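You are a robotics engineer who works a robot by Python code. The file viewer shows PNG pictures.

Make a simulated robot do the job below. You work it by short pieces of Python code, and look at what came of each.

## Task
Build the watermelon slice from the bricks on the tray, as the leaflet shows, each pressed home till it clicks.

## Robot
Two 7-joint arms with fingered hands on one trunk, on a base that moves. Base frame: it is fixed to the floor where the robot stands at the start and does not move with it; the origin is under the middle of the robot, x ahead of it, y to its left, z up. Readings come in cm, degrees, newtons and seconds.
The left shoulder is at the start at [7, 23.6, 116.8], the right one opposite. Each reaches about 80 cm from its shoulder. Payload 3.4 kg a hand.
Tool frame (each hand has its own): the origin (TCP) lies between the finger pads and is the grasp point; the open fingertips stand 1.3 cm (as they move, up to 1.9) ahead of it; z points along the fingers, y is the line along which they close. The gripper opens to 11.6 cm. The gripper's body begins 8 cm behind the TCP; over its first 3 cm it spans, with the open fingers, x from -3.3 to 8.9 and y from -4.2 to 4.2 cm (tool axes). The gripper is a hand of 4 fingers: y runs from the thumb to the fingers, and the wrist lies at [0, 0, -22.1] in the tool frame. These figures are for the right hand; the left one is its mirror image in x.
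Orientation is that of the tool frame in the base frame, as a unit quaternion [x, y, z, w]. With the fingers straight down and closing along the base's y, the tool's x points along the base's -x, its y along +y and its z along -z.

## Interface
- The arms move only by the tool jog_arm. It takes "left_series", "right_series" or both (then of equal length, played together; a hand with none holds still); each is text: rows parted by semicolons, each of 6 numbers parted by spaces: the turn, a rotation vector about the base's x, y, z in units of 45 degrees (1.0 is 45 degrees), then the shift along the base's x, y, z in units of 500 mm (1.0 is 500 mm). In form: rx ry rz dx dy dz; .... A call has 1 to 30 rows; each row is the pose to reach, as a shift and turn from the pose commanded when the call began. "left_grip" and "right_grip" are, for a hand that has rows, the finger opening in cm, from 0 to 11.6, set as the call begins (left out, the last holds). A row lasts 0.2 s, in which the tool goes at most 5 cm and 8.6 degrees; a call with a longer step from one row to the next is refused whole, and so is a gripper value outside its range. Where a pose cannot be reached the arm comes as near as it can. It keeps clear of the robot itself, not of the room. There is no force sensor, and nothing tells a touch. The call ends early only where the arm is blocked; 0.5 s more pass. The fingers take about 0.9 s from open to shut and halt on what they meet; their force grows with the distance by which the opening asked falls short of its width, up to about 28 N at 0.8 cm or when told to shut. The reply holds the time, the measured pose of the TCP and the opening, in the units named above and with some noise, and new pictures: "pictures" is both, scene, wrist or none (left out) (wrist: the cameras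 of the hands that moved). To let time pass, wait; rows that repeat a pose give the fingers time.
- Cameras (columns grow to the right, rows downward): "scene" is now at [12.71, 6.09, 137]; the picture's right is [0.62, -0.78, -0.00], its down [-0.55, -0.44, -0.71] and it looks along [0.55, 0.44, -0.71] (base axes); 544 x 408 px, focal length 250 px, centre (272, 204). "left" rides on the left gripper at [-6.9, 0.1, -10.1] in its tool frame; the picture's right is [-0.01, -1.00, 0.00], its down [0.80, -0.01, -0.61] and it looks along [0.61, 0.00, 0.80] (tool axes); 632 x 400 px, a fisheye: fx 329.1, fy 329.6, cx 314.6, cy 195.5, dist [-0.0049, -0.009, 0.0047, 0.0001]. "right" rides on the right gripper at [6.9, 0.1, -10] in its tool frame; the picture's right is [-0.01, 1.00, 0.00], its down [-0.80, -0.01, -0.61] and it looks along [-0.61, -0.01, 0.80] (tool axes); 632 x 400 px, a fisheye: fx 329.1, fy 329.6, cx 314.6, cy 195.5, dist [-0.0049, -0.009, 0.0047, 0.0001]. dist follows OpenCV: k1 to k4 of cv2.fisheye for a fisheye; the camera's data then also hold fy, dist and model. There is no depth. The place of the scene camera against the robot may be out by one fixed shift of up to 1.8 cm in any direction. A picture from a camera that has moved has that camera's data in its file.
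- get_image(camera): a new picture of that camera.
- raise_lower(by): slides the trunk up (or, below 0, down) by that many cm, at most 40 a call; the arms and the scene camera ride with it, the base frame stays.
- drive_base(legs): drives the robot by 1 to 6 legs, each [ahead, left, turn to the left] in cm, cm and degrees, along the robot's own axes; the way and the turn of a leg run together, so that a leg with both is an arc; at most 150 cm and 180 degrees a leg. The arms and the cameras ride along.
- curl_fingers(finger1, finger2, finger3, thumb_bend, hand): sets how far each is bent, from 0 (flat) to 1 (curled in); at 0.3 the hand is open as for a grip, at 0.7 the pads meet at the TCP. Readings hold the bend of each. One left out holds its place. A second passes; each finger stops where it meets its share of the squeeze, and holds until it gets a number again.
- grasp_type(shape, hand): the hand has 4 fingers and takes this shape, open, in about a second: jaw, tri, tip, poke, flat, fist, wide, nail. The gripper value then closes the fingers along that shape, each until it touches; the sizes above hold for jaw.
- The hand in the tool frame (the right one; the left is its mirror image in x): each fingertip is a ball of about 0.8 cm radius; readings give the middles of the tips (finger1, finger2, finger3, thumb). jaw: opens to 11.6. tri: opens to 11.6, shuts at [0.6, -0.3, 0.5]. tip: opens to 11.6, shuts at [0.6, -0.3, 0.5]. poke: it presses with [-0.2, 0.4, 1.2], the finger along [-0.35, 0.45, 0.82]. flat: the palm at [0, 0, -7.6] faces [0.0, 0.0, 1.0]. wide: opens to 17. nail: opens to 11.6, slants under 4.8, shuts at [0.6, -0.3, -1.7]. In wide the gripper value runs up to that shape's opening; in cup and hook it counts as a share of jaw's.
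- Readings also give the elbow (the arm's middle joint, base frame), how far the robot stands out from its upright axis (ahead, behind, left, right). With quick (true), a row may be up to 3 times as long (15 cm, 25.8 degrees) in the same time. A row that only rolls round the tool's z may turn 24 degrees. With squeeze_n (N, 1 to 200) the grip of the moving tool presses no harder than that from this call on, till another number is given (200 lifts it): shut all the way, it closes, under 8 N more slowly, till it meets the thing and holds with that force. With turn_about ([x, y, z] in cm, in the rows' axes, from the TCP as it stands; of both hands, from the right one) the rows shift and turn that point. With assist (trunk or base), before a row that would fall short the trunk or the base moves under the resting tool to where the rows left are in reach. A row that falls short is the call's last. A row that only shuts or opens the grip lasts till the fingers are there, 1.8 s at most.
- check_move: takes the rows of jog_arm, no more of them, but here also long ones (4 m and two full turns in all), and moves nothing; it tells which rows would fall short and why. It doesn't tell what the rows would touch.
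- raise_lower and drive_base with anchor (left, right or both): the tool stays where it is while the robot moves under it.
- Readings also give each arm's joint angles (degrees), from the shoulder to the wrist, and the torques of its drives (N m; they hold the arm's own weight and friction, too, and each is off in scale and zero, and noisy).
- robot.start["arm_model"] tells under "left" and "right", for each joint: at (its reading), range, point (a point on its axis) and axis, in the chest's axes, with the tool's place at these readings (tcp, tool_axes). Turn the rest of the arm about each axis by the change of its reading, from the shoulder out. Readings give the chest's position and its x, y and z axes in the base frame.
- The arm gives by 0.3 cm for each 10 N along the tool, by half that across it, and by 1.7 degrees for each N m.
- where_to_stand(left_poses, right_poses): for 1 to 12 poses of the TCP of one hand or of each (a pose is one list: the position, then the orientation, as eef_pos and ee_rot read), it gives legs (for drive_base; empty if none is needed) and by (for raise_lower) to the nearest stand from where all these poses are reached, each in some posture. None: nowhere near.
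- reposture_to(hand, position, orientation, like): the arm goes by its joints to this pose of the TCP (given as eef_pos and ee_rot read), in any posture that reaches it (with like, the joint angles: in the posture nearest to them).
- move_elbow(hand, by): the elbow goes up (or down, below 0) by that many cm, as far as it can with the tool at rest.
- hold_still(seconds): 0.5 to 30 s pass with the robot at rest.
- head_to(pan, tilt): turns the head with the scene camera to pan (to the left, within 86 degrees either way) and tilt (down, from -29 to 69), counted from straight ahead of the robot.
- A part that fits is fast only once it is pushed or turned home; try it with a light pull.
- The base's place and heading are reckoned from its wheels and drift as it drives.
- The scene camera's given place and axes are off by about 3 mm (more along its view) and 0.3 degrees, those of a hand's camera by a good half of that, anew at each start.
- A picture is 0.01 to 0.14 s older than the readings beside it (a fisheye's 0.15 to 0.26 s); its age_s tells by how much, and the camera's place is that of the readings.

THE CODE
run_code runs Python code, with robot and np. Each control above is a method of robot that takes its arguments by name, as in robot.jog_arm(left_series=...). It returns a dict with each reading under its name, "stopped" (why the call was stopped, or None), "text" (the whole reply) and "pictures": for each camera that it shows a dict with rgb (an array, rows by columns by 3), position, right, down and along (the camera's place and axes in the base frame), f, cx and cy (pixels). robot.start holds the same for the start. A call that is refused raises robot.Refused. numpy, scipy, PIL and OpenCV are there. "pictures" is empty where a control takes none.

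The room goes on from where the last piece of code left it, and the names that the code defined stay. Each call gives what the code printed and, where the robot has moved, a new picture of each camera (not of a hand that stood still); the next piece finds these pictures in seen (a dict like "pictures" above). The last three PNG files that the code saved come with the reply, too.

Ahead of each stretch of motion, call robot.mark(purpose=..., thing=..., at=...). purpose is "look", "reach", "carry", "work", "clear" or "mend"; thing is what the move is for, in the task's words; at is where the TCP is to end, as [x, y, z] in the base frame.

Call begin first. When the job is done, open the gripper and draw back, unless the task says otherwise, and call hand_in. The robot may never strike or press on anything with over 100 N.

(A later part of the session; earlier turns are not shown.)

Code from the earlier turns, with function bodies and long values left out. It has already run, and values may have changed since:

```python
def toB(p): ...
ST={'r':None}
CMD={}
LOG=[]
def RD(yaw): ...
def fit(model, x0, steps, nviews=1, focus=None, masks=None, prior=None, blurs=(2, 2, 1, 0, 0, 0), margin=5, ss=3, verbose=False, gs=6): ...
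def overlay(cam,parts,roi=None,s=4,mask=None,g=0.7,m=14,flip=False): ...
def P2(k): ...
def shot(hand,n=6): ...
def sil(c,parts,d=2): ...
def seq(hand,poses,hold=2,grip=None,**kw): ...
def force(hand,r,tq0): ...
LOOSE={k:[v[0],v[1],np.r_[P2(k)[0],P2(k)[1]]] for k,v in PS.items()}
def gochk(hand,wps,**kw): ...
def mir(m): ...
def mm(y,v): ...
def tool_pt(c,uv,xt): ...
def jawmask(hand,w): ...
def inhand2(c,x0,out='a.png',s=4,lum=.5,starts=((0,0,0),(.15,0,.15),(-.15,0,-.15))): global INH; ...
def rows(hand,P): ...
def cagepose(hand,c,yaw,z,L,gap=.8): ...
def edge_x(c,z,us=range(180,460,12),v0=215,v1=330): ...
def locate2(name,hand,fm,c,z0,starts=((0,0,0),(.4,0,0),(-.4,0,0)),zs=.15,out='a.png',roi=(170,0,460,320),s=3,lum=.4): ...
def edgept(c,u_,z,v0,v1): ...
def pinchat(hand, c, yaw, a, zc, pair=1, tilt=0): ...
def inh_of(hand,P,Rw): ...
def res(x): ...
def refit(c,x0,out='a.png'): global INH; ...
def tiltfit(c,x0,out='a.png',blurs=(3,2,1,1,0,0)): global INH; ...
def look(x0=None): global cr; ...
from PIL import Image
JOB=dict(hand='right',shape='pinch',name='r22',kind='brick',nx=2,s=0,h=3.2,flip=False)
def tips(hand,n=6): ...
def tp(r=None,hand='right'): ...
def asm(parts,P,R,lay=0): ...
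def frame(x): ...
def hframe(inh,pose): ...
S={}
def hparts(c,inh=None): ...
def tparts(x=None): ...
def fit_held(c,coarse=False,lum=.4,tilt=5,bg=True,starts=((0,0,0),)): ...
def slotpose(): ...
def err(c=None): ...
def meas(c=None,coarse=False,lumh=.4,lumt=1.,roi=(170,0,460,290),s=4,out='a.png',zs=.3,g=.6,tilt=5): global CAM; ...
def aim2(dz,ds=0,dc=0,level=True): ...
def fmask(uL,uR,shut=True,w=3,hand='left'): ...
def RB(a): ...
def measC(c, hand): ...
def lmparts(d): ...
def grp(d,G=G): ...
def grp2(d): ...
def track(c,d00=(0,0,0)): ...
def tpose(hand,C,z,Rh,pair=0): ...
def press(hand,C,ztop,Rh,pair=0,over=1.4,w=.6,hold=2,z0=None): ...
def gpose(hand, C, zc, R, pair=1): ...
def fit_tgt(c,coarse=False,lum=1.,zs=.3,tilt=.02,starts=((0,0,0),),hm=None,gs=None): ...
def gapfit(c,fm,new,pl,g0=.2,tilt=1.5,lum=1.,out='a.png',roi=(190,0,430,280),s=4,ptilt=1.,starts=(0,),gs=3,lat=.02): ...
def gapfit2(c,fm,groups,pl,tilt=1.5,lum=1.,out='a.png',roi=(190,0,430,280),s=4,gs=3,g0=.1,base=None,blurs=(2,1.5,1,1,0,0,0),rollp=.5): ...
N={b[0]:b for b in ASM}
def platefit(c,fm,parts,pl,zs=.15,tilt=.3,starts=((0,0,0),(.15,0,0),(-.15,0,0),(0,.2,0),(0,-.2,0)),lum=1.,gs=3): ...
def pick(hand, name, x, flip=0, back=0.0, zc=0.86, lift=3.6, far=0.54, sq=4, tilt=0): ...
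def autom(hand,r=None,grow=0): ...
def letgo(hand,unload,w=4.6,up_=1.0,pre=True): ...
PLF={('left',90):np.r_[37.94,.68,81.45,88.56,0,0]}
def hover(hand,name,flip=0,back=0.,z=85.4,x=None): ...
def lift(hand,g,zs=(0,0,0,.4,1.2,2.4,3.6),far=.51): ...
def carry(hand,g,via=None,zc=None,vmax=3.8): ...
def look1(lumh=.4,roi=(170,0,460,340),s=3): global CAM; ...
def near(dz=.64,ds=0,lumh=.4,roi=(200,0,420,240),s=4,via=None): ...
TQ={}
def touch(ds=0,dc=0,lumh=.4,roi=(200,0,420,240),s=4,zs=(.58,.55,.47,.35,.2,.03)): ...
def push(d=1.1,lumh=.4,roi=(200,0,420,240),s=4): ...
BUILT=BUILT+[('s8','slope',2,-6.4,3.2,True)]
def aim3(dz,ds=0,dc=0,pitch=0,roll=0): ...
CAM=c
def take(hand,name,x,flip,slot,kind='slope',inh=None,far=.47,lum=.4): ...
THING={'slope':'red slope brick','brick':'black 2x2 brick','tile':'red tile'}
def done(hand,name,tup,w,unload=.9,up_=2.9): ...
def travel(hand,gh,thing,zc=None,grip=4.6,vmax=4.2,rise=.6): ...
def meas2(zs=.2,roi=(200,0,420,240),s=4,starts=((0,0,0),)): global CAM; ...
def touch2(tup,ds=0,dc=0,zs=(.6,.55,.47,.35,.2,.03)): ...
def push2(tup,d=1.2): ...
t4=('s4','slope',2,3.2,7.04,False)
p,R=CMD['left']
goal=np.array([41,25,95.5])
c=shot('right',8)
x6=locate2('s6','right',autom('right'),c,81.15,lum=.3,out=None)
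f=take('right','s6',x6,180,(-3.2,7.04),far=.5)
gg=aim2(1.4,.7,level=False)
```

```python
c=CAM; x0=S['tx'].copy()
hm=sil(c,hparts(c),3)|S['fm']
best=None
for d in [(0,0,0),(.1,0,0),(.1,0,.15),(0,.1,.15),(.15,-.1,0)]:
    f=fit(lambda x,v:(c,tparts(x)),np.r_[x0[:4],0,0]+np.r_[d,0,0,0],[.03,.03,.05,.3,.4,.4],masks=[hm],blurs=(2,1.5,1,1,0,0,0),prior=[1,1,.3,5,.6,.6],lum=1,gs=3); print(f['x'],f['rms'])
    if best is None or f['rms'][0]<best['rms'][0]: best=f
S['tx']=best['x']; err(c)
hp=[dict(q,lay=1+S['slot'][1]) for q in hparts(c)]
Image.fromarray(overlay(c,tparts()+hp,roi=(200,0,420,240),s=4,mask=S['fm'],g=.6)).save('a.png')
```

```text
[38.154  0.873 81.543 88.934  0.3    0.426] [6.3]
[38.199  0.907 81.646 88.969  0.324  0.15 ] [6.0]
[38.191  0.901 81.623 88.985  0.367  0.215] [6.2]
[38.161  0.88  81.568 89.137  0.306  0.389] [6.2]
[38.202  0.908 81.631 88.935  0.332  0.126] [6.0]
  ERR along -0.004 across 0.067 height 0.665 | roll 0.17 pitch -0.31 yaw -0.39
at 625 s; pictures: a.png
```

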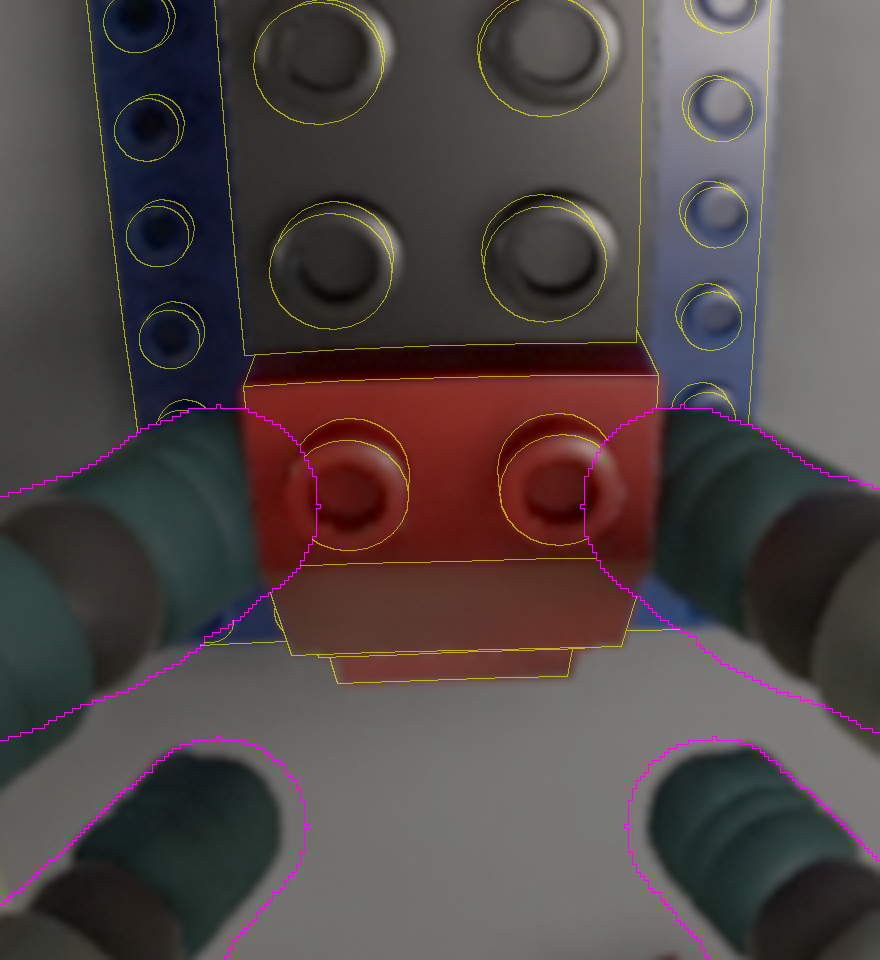

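```python
for lum in (.15,.4):
  for d in [(0,0,0),(.1,0,.15)]:
    f=fit(lambda x,v:(c,tparts(x)),np.r_[38.3,.88,81.68,88.55,0,0]+np.r_[d,0,0,0],[.03,.03,.05,.3,.4,.4],masks=[hm],blurs=(1,1,0,0,0),prior=[1,1,.2,5,.3,.3],lum=lum,gs=3); S['tx']=f['x']; print(lum,f['x'],f['rms']); err(c)
hp=[dict(q,lay=1+S['slot'][1]) for q in hparts(c)]
Image.fromarray(overlay(c,tparts()+hp,roi=(220,0,400,180),s=5,mask=S['fm'],g=.5)).save('a.png')
```

```text
0.15 [38.273  1.029 81.883 88.863  0.429  0.097] [1.6]
  ERR along 0.107 across 0.008 height 0.435 | roll 0.12 pitch -0.42 yaw -0.29
0.15 [38.277  1.036 81.901 88.848  0.454  0.094] [1.6]
  ERR along 0.111 across 0.006 height 0.418 | roll 0.12 pitch -0.45 yaw -0.27
0.4 [38.273  1.025 81.869 88.884  0.462  0.057] [2.9]
  ERR along 0.098 across 0.012 height 0.451 | roll 0.08 pitch -0.45 yaw -0.31
0.4 [38.277  1.024 81.877 88.799  0.417  0.096] [3.0]
  ERR along 0.103 across 0.008 height 0.440 | roll 0.12 pitch -0.41 yaw -0.22
at 625 s; pictures: a.png
```

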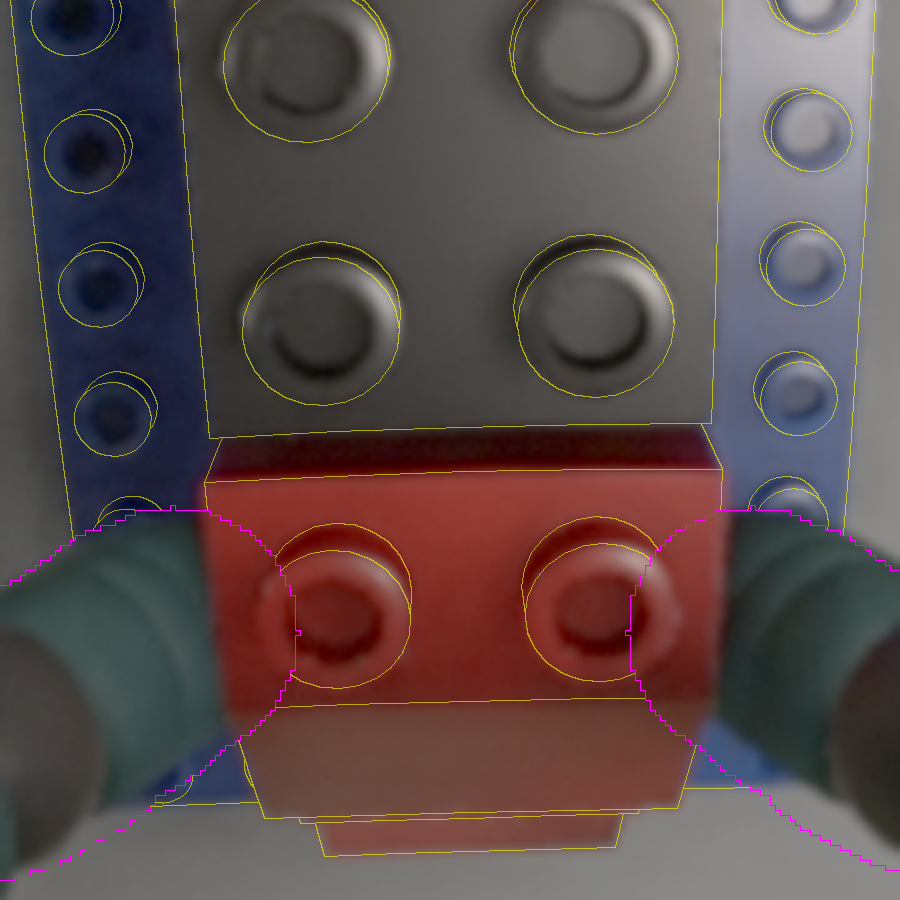

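```python
def meas2(zs=.2,roi=(200,0,420,240),s=4,starts=((0,0,0),(.08,.08,.15),(-.08,-.08,-.1)),lum=.4):
    global CAM
    h=S['hand']; c=shot(h,8); CAM=c; hm=sil(c,hparts(c),3)|S['fm']; best=None
    for d in starts:
        f=fit(lambda x,v:(c,tparts(x)),np.r_[S['tx'][:4],0,0]+np.r_[d,0,0,0],[.03,.03,.05,.3,.4,.4],masks=[hm],blurs=(1.5,1,1,0,0,0),prior=[1,1,zs,5,.15,.15],lum=lum,gs=3)
        if best is None or f['rms'][0]<best['rms'][0]: best=f
    S['tx']=best['x']; print('target',best['x'],best['rms'])
    hp=[dict(q,lay=1+S['slot'][1]) for q in hparts(c)]
    Image.fromarray(overlay(c,tparts()+hp,roi=roi,s=s,mask=S['fm'],g=.6)).save('a.png')
    return err(c)
def touch2(tup,ds=0,dc=0,zs=(.6,.55,.47,.35,.2,.03)):
    h=S['hand']; TQ[h]=np.array(LOG[-1][h+'_joint torques'])
    robot.mark(purpose='work',thing=THING[tup[1]],at=toB(aim2(0,level=False)[0]).tolist())
    r=seq(h,[aim3(z,ds,dc) for z in zs],hold=3,quiet=True); print('force',force(h,r,TQ[h]))
    S['tx'][2]-=.2; meas2(zs=.5)
    return gapfit2(CAM,S['fm'],[[tup]],S['tx'],g0=.3,roi=(200,0,420,240),lum=.4)
def push2(tup,d=1.2):
    h=S['hand']; p,R=CMD[h]; n=int(np.ceil(d/.3))
    r=seq(h,[(p-[0,0,d*(i+1)/n],R) for i in range(n)],hold=2,quiet=True); tp(hand=h); print('force',force(h,r,TQ[h]))
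    S['tx'][2]-=.58*d; S['fm']=autom(h); meas2(zs=.5,starts=((0,0,0),(0,0,.25),(0,0,-.25)))
    return gapfit2(CAM,S['fm'],[[tup]],S['tx'],g0=0,roi=(200,0,420,240),lum=.4)
print(force('right',LOG[-1],np.array(LOG[-2]['right_joint torques'])))
t6=('s6','slope',2,-3.2,7.04,True)
xx=touch2(t6,ds=-.01,zs=(.55,.53,.47,.35,.2,.0))
```

```text
(array([-0.764, -2.442, -0.811]), np.float64(-2.0887006288695034))
force (array([-0.052,  1.816,  6.75 ]), np.float64(7.388930240149136))
target [38.249  0.973 81.509 88.736  0.433  0.082] [2.6]
  ERR along -0.066 across 0.031 height 0.368 | roll -0.01 pitch -0.02 yaw 0.06
plate [38.256  1.024 81.585 88.662  0.217  0.323] [2.6]
   s6 gap 0.364 +- 0.014 pitch 0.41 +- 0.12 roll -0.30
at 627 s; pictures: scene, a.png
```

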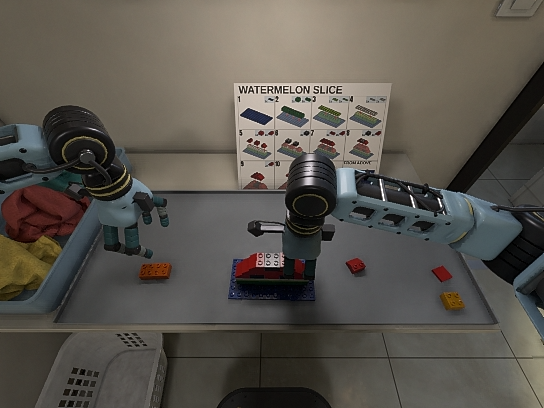

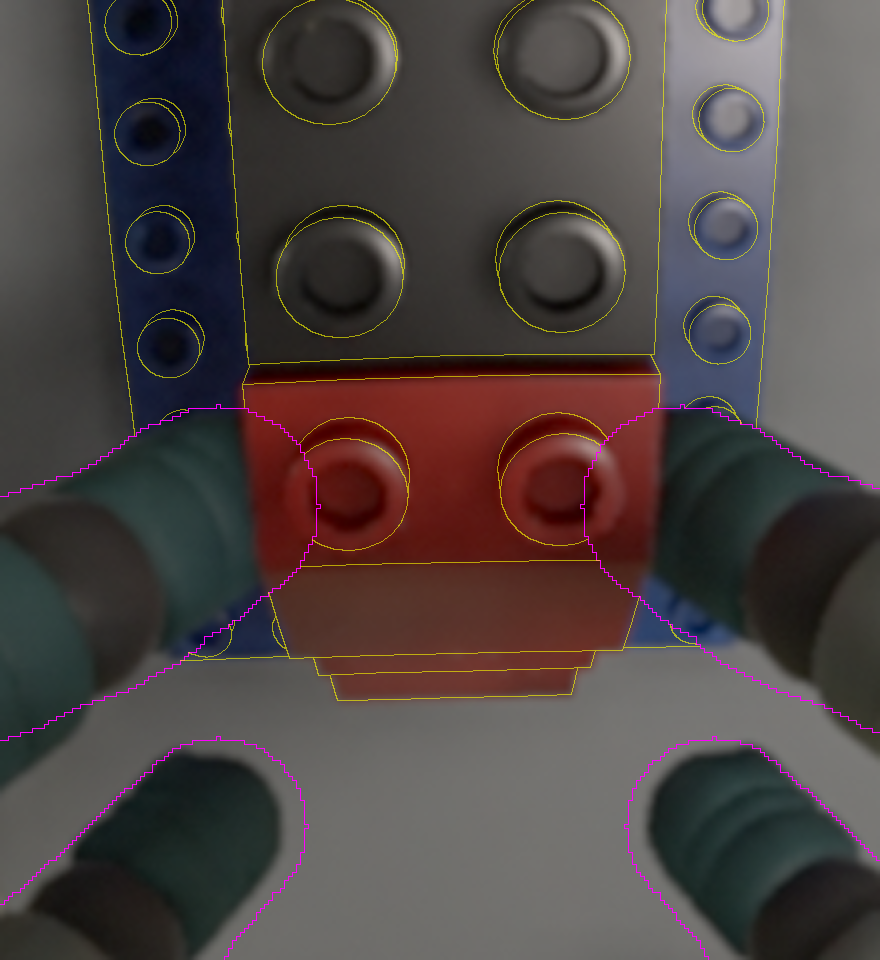

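```python
xx=push2(t6,1.2)
```

```text
tips y [ 1.97  2.72 -2.62 -2.14] z [0.37 0.66 0.55 0.42] near gap 2.51 far gap 3.74 [0.62, 0.57, 0.57, 0.6]
force (array([ 1.45 ,  1.203, 24.11 ]), np.float64(25.32237979520784))
target [38.239  0.924 80.833 88.762  0.026  0.139] [2.6]
  ERR along -0.063 across 0.034 height -0.178 | roll 0.03 pitch 0.39 yaw 0.04
plate [38.213  0.918 80.79  88.713 -0.487  0.577] [2.7]
   s6 gap 0.048 +- 0.013 pitch 0.30 +- 0.11 roll -0.14
at 628 s; pictures: scene, right, a.png
```

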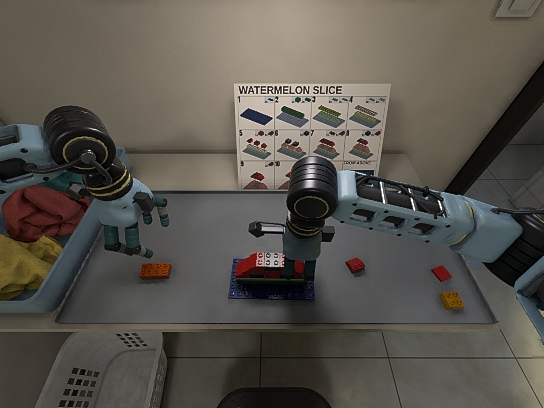

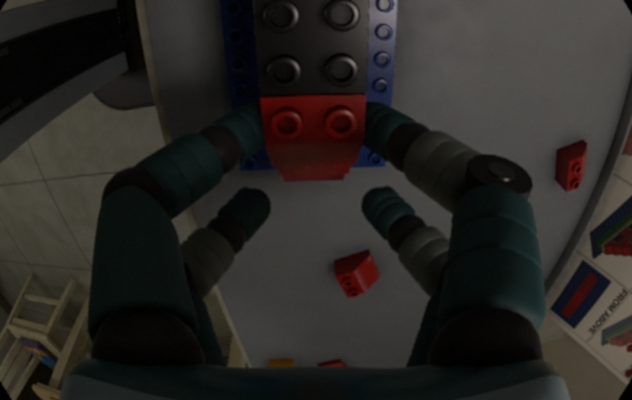

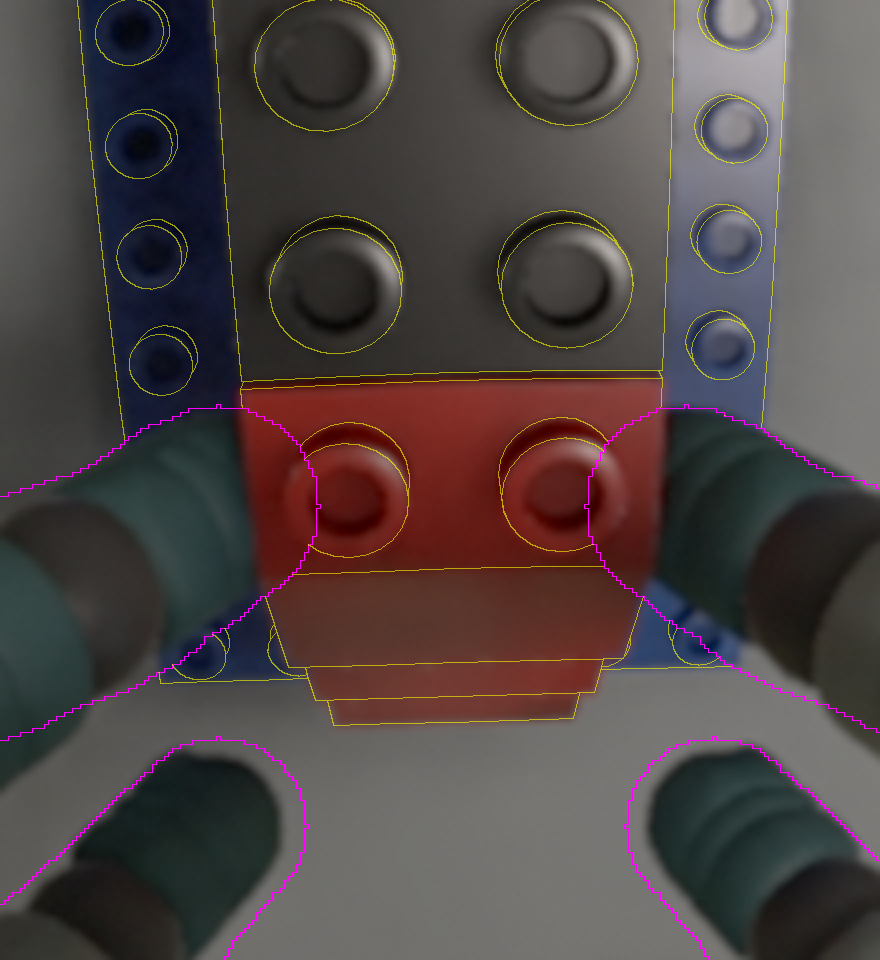

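```python
def done(hand,name,tup,w,unload=.9,up_=2.9):
    N[name]=tup; BUILT.append(tup)
    robot.mark(purpose='clear',thing=THING[tup[1]],at=toB(CMD[hand][0]+[0,0,4]).tolist())
    letgo(hand,unload,w=w,up_=up_,pre=False)
    c=shot(hand,8); fm=autom(hand); z=PLF[hand,90][2]
    pl=platefit(c,fm,BUILT,np.r_[S['tx'][:2],z+.1,S['tx'][3],0,0],lum=.5)
    xx=gapfit2(c,fm,[[tup]],pl,base=BUILT[:-1],g0=0,out='c.png',s=3,lum=.4)
    d=np.r_[xx[:2],0,xx[3],0,0]-np.r_[PLF[hand,90][:2],0,PLF[hand,90][3],0,0]; print('model shift',d[:4])
    if np.hypot(*d[:2])<.8:
        PLF[hand,90]=np.array(PLF[hand,90])+d
    return xx
done('right','s6',t6,w=4.7,unload=1.0,up_=3.2)
print(CMD['right'][0])
travel('right',hover('right','s7',flip=180,back=.25,z=85.8),'red slope brick',rise=.3)
c=shot('right',8); x7=locate2('s7','right',autom('right'),c,81.15,lum=.3,out='b.png',starts=((0,0,0),(.5,0,0),(-.5,0,0),(0,.5,0),(0,-.5,0),(-.9,0,0)))
```

```text
tips y [ 3.23  3.2  -3.21 -3.11] z [0.51 0.49 0.38 0.38] near gap 4.74 far gap 4.81 [0.54, 0.54, 0.54, 0.53]
plate alone [38.208  1.011 81.853 88.606  0.247  0.208] [2.9] [0.01  0.012 0.029 0.098 0.186 0.214]
plate [38.205  1.034 81.907 88.687  0.512  0.235] [2.3]
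   s6 gap 0.053 +- 0.017 pitch 0.86 +- 0.16 roll 0.19
model shift [-0.075  0.134  0.     0.237]
[38.15  -4.143 93.344]
right t 633.7 cmd [ 43.633 -18.596  85.8  ] yaw 21.5 dev [ 0.001 -0.082 -0.17 ] [0.2 0.  0.2] w 4.75 
   q [67.1, 51.0, -79.6, 109.9, 74.0, -87.5, -53.7] tq [9.72, 1.19, 5.13, 1.86, 0.01, 0.2, -0.06]
locate s7 [ 41.061 -19.126  20.832  81.116] moved [-0.686  0.14  -0.718] [2.0]
at 634 s; pictures: scene, right, c.png, b.png
```

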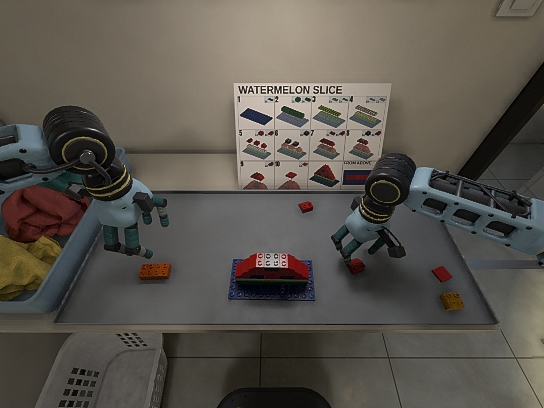

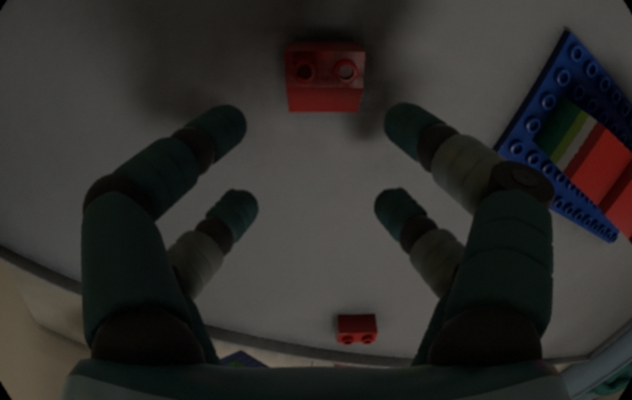

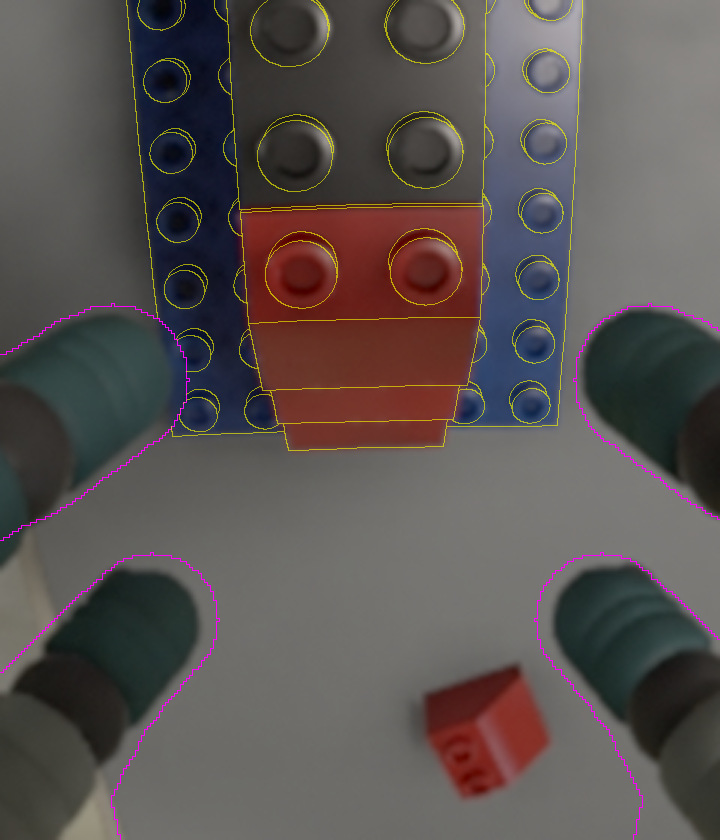

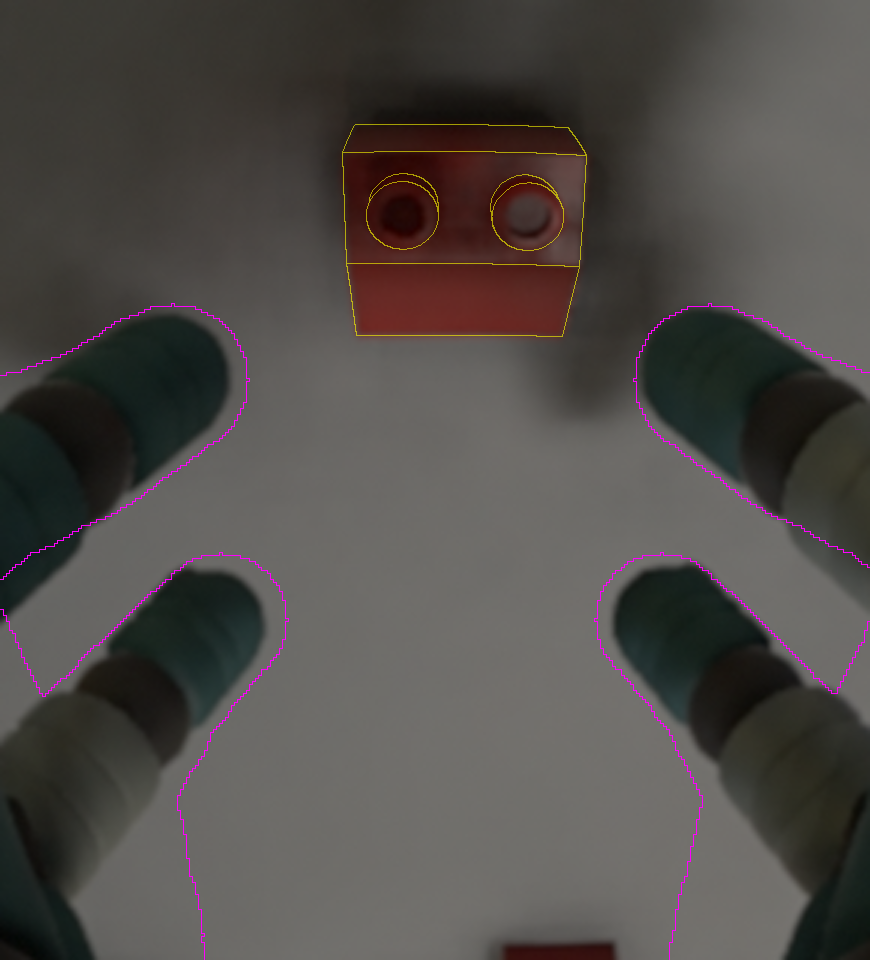

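```python
robot.mark(purpose='reach',thing=THING['slope'],at=toB(np.r_[x7[:2],82]).tolist())
g=pick('right','s7',x7,flip=180,back=.25,sq=3)
c0=shot('right',6)
S.clear(); S.update(hand='right',held=[('s7','slope',2,0,0,False)],inh=np.array([1.85,.1,1.35,0,0,0.]),tp='model',tx=np.array(PLF['right',90],float),slot=(-1.6,8.96,True)); JOB['hand']='right'
S['fm']=autom('right'); f=fit_held(c0,True,bg=False); print('on tray',f['x'],f['rms'])
robot.mark(purpose='carry',thing=THING['slope'],at=toB(aim2(0,level=False)[0]).tolist())
r=seq('right',[(g[0]+[0,0,z],g[1]) for z in (0,.3,.8,1.6,2.6,3.6)],hold=1,quiet=True); tp(hand='right')
c1=shot('right',6); S['fm']=autom('right'); f=fit_held(c1,True,bg=False); print('lifted',f['x'],f['rms'])
Image.fromarray(np.hstack([overlay(c,hparts(c),roi=(210,40,420,240),s=3,mask=S['fm'],g=.6) for c in (c0,c1)])).save('a.png')
```

```text
tips y [ 2.26  1.41 -1.39 -2.35] z [0.53 0.42 0.48 0.57] near gap 3.01 far gap 1.20 [0.6, 0.66, 0.66, 0.59]
on tray [ 1.961  0.026  1.376 -0.239 -0.574  0.083] [2.0]
   tips y [ 2.06  0.68 -0.62 -2.37] z [0.55 0.4  0.45 0.33] near gap 2.83 far gap -0.30 [0.61, 0.71, 0.71, 0.6]
lifted [ 1.957 -0.03   1.382 -0.719 -0.192 -0.048] [1.9]
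at 638 s; pictures: scene, right, a.png
```

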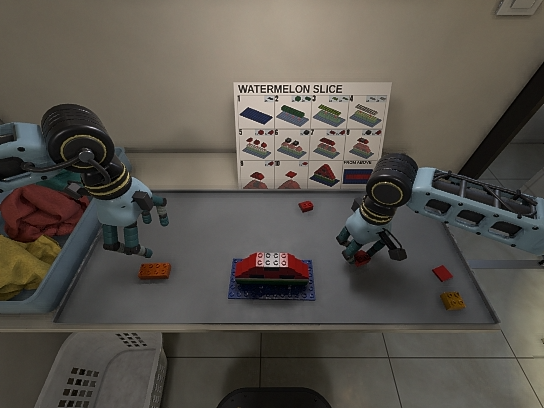

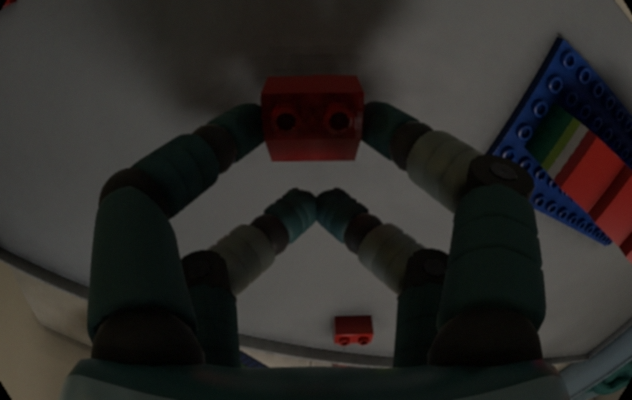

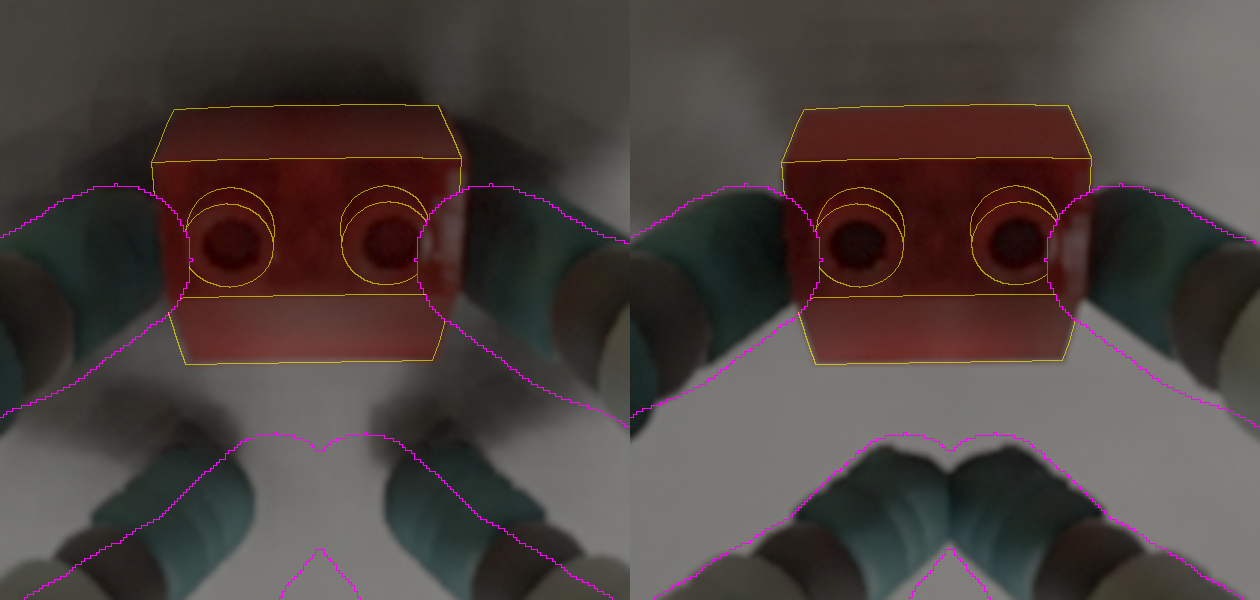

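```python
p,R=CMD['right']
seq('right',[(p+[0,0,z],R) for z in (.3,.7)],hold=1,grip=0,squeeze_n=200,quiet=True); tp(hand='right')
r=robot.curl_fingers(hand='right',finger2=.5,finger3=.5); ST['r']=r; LOG.append({k:v for k,v in r.items() if k!='pictures'}); tp(hand='right')
c=shot('right',8); S['fm']=autom('right'); f=fit_held(c,True,bg=False); print(f['x'],f['rms']); inh0=f['x'].copy()
gg=aim2(1.3,0,level=False); print(gg[0],CMD['right'][0])
carry('right',gg,zc=gg[0][2]+1.2)
c=shot('right',8); S['fm']=autom('right'); f=fit_held(c,False,bg=False); print(f['x'],f['rms']); S['inh']=(inh0+f['x'])/2
meas2(roi=(170,0,460,300),s=3,starts=((0,0,0),(.2,0,0),(-.2,0,0),(0,.2,0),(0,-.2,0)))
```

```text
tips y [ 1.98  0.51 -0.5  -2.05] z [0.5  0.24 0.31 0.33] near gap 2.43 far gap -0.59 [0.62, 0.72, 0.72, 0.6]
   tips y [ 1.98  2.89 -2.79 -2.1 ] z [0.5  0.54 0.45 0.41] near gap 2.48 far gap 4.08 [0.62, 0.56, 0.56, 0.61]
[ 1.939  0.009  1.363 -0.358 -0.159 -0.174] [1.8]
[38.112 -2.508 93.417] [ 42.955 -18.48   86.776]
right t 643.8 cmd [38.112 -2.508 93.417] yaw -91.1 dev [-0.029 -0.027  0.023] [-0.1  0.1  0.1] w 2.55 
   q [74.9, 24.3, -78.0, 111.8, 78.8, -100.0, 86.1] tq [10.32, -1.24, 5.98, 1.03, -0.11, 0.21, -0.06]
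   tips y [ 1.98  2.89 -2.79 -2.1 ] z [0.5  0.54 0.45 0.41] near gap 2.48 far gap 4.08 [0.62, 0.55, 0.56, 0.61]
[ 1.983 -0.024  1.228 -1.348 -1.121 -0.452] [3.8]
target [38.338  1.008 81.742 88.602  0.251  0.15 ] [2.7]
  ERR along -0.089 across -0.176 height 1.432 | roll -0.34 pitch -0.73 yaw -0.06
at 644 s; pictures: scene, right, a.png
```

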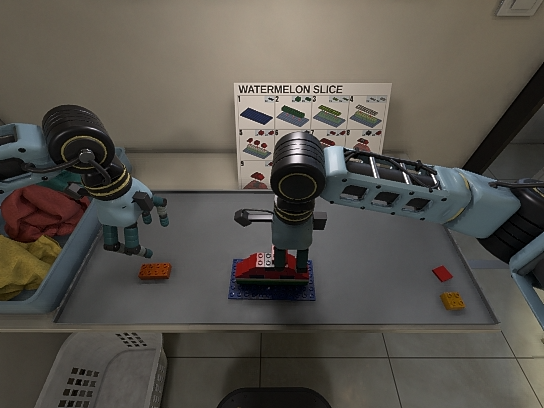

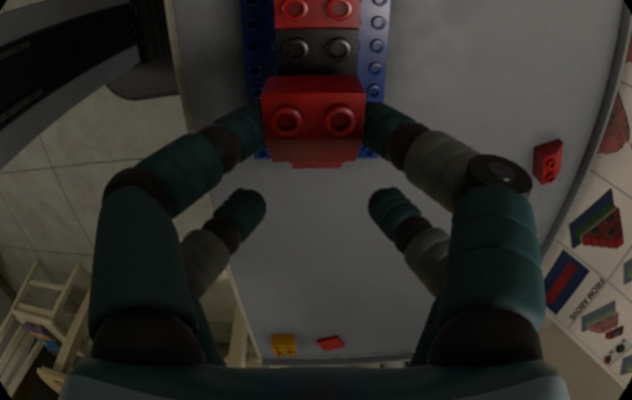

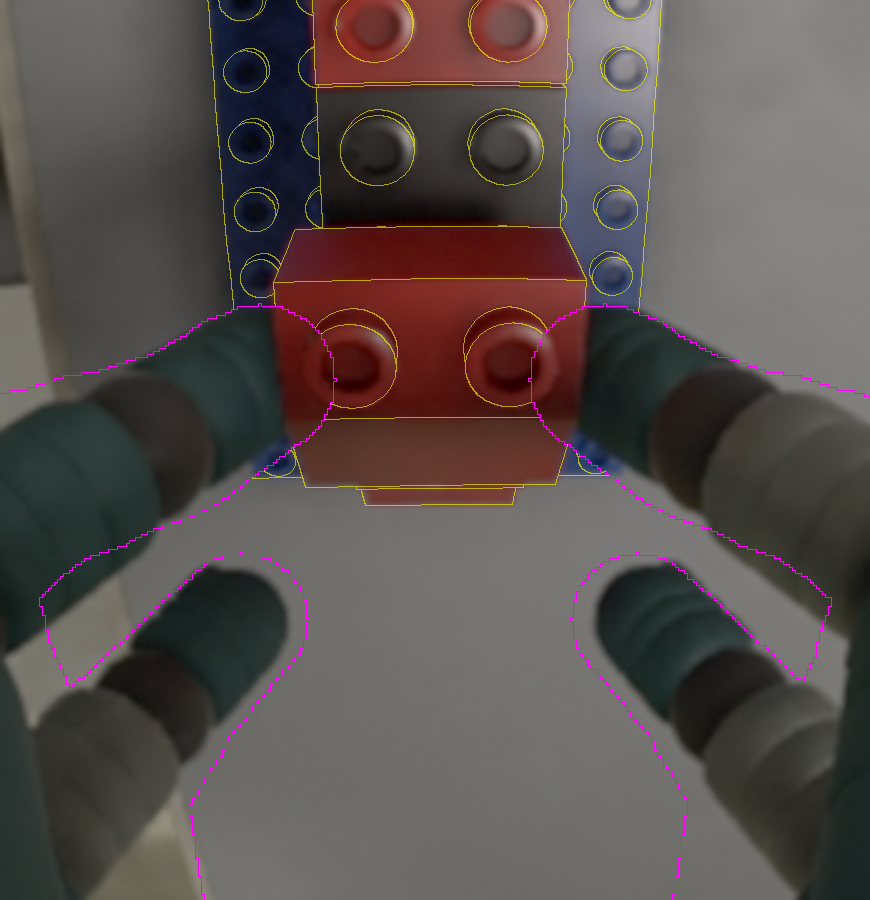

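```python
S['inh']=inh0*.85+f['x']*.15
seq('right',[aim3(1.15),aim3(.9),aim3(.72),aim3(.64)],hold=4,quiet=True)
meas2()
```

```text
target [38.277  0.983 81.81  88.487  0.307  0.057] [2.8]
  ERR along -0.039 across 0.077 height 0.573 | roll -0.09 pitch -0.06 yaw 0.12
at 646 s; pictures: scene, right, a.png
```

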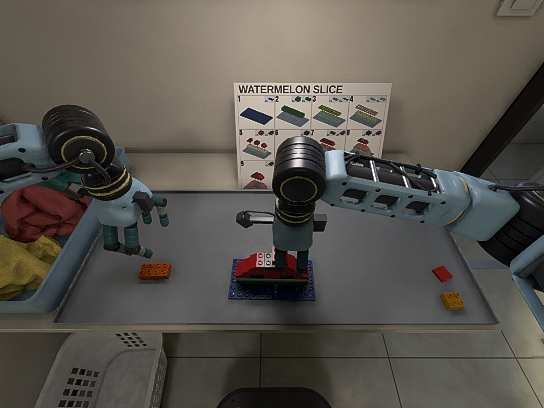

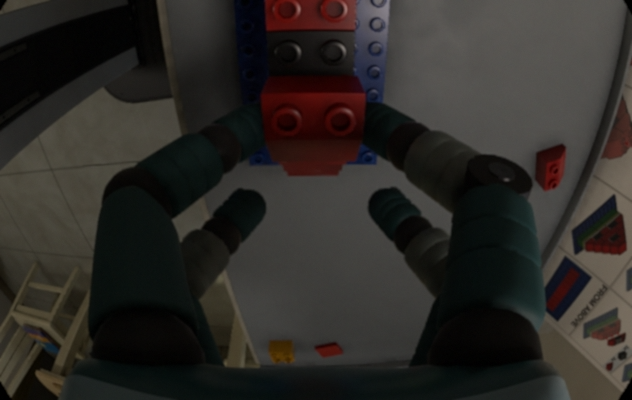

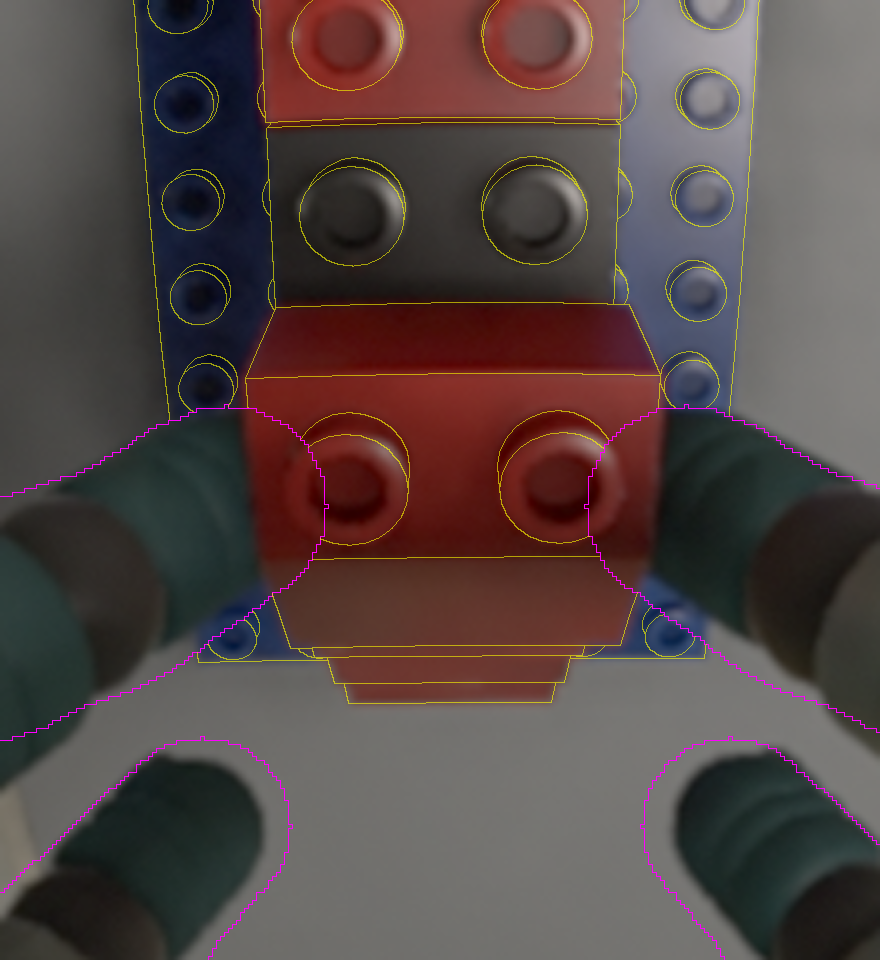

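```python
t7=('s7','slope',2,-1.6,8.96,True)
xx=touch2(t7,ds=-.03,dc=.01,zs=(.56,.53,.47,.35,.2,.03))
```

```text
force (array([ 0.438, -0.546,  4.849]), np.float64(4.867065594644368))
target [38.294  1.033 81.599 88.463  0.195  0.019] [2.8]
  ERR along 0.036 across 0.001 height 0.238 | roll -0.04 pitch 0.11 yaw 0.02
plate [38.285  1.04  81.607 88.489  0.231  0.088] [2.6]
   s7 gap 0.339 +- 0.016 pitch 0.55 +- 0.13 roll -0.11
at 647 s; pictures: scene, right, a.png
```

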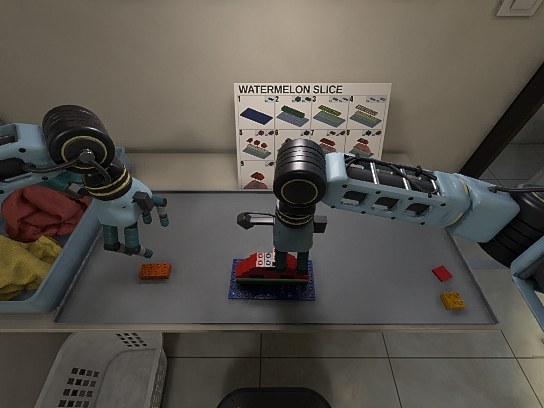

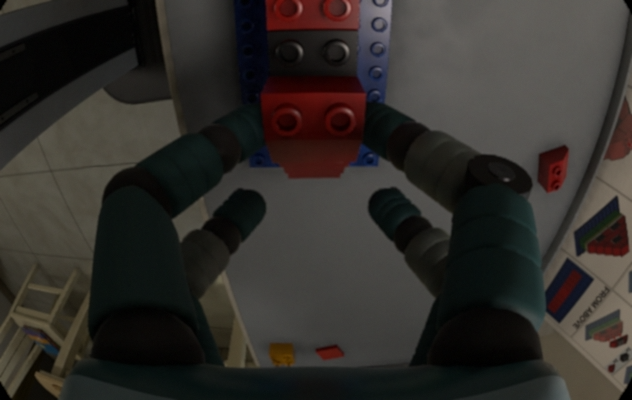

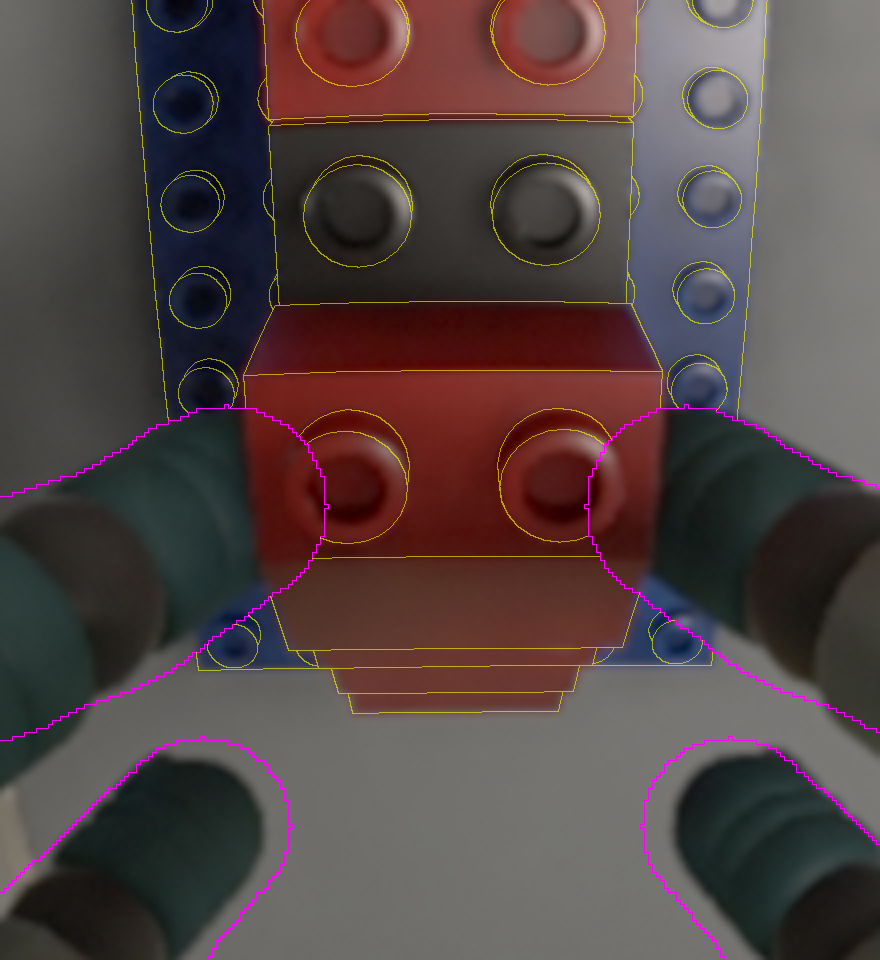

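```python
xx=push2(t7,1.3)
```

```text
tips y [ 2.03  2.89 -2.79 -2.06] z [0.49 0.54 0.45 0.34] near gap 2.49 far gap 4.08 [0.62, 0.55, 0.56, 0.6]
force (array([ 1.58 , -3.549, 26.323]), np.float64(25.832343141929602))
target [38.234  0.909 80.79  88.972 -0.371  0.326] [3.0]
  ERR along -0.000 across -0.001 height -0.268 | roll 0.25 pitch 0.68 yaw -0.48
plate [38.21   0.873 80.737 89.002 -0.549  0.459] [2.8]
   s7 gap 0.048 +- 0.015 pitch 0.59 +- 0.12 roll -0.30
at 649 s; pictures: scene, right, a.png
```

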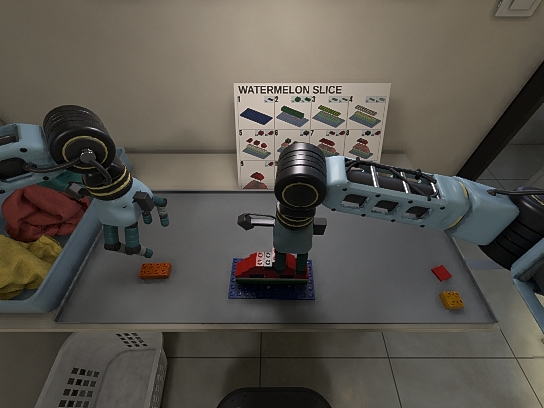

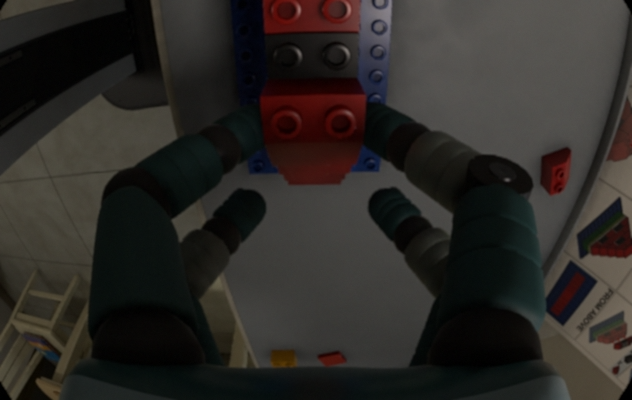

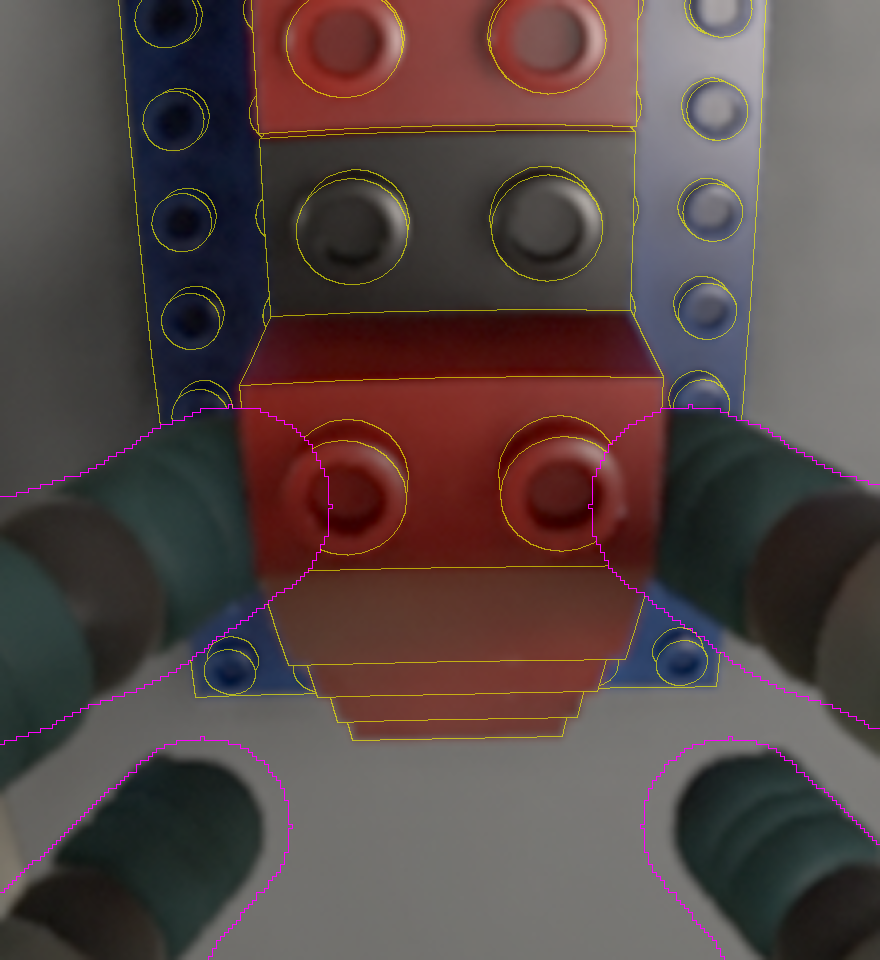

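```python
done('right','s7',t7,w=4.8,unload=1.0,up_=3.2)
print(CMD['right'][0])
LOOSE['s5'][2]=np.array([59.8,-9.0,18.9])
travel('right',hover('right','s5',flip=0,back=.25,z=85.8),'red slope brick',rise=.2)
c=shot('right',8); x5=locate2('s5','right',autom('right'),c,81.15,lum=.3,out='b.png',starts=((0,0,0),(.5,0,0),(-.5,0,0),(0,.5,0),(0,-.5,0),(-.9,0,0)))
```

```text
tips y [ 3.18  3.14 -3.28 -3.15] z [0.41 0.48 0.53 0.38] near gap 4.73 far gap 4.82 [0.53, 0.53, 0.53, 0.53]
plate alone [38.245  0.994 81.913 88.935  0.275  0.174] [2.6] [0.01  0.013 0.031 0.094 0.214 0.221]
plate [38.225  1.012 81.955 89.058  0.397  0.219] [2.2]
   s7 gap 0.056 +- 0.019 pitch 0.93 +- 0.15 roll -0.35
model shift [ 0.02  -0.022  0.     0.371]
[38.195 -2.594 95.164]
right t 653.3 cmd [57.412 -9.744 85.8  ] yaw -161.1 dev [-0.092  0.105 -0.09 ] [0.2 0.1 0. ] w 4.61 
   q [72.9, 16.0, -76.4, 60.4, 71.6, -89.1, 113.6] tq [13.96, -0.19, 4.1, 2.73, -0.09, 0.32, -0.01]
locate s5 [59.994 -8.953 19.149 81.044] moved [0.194 0.047 0.249] [1.7]
at 653 s; pictures: scene, right, c.png, b.png
```

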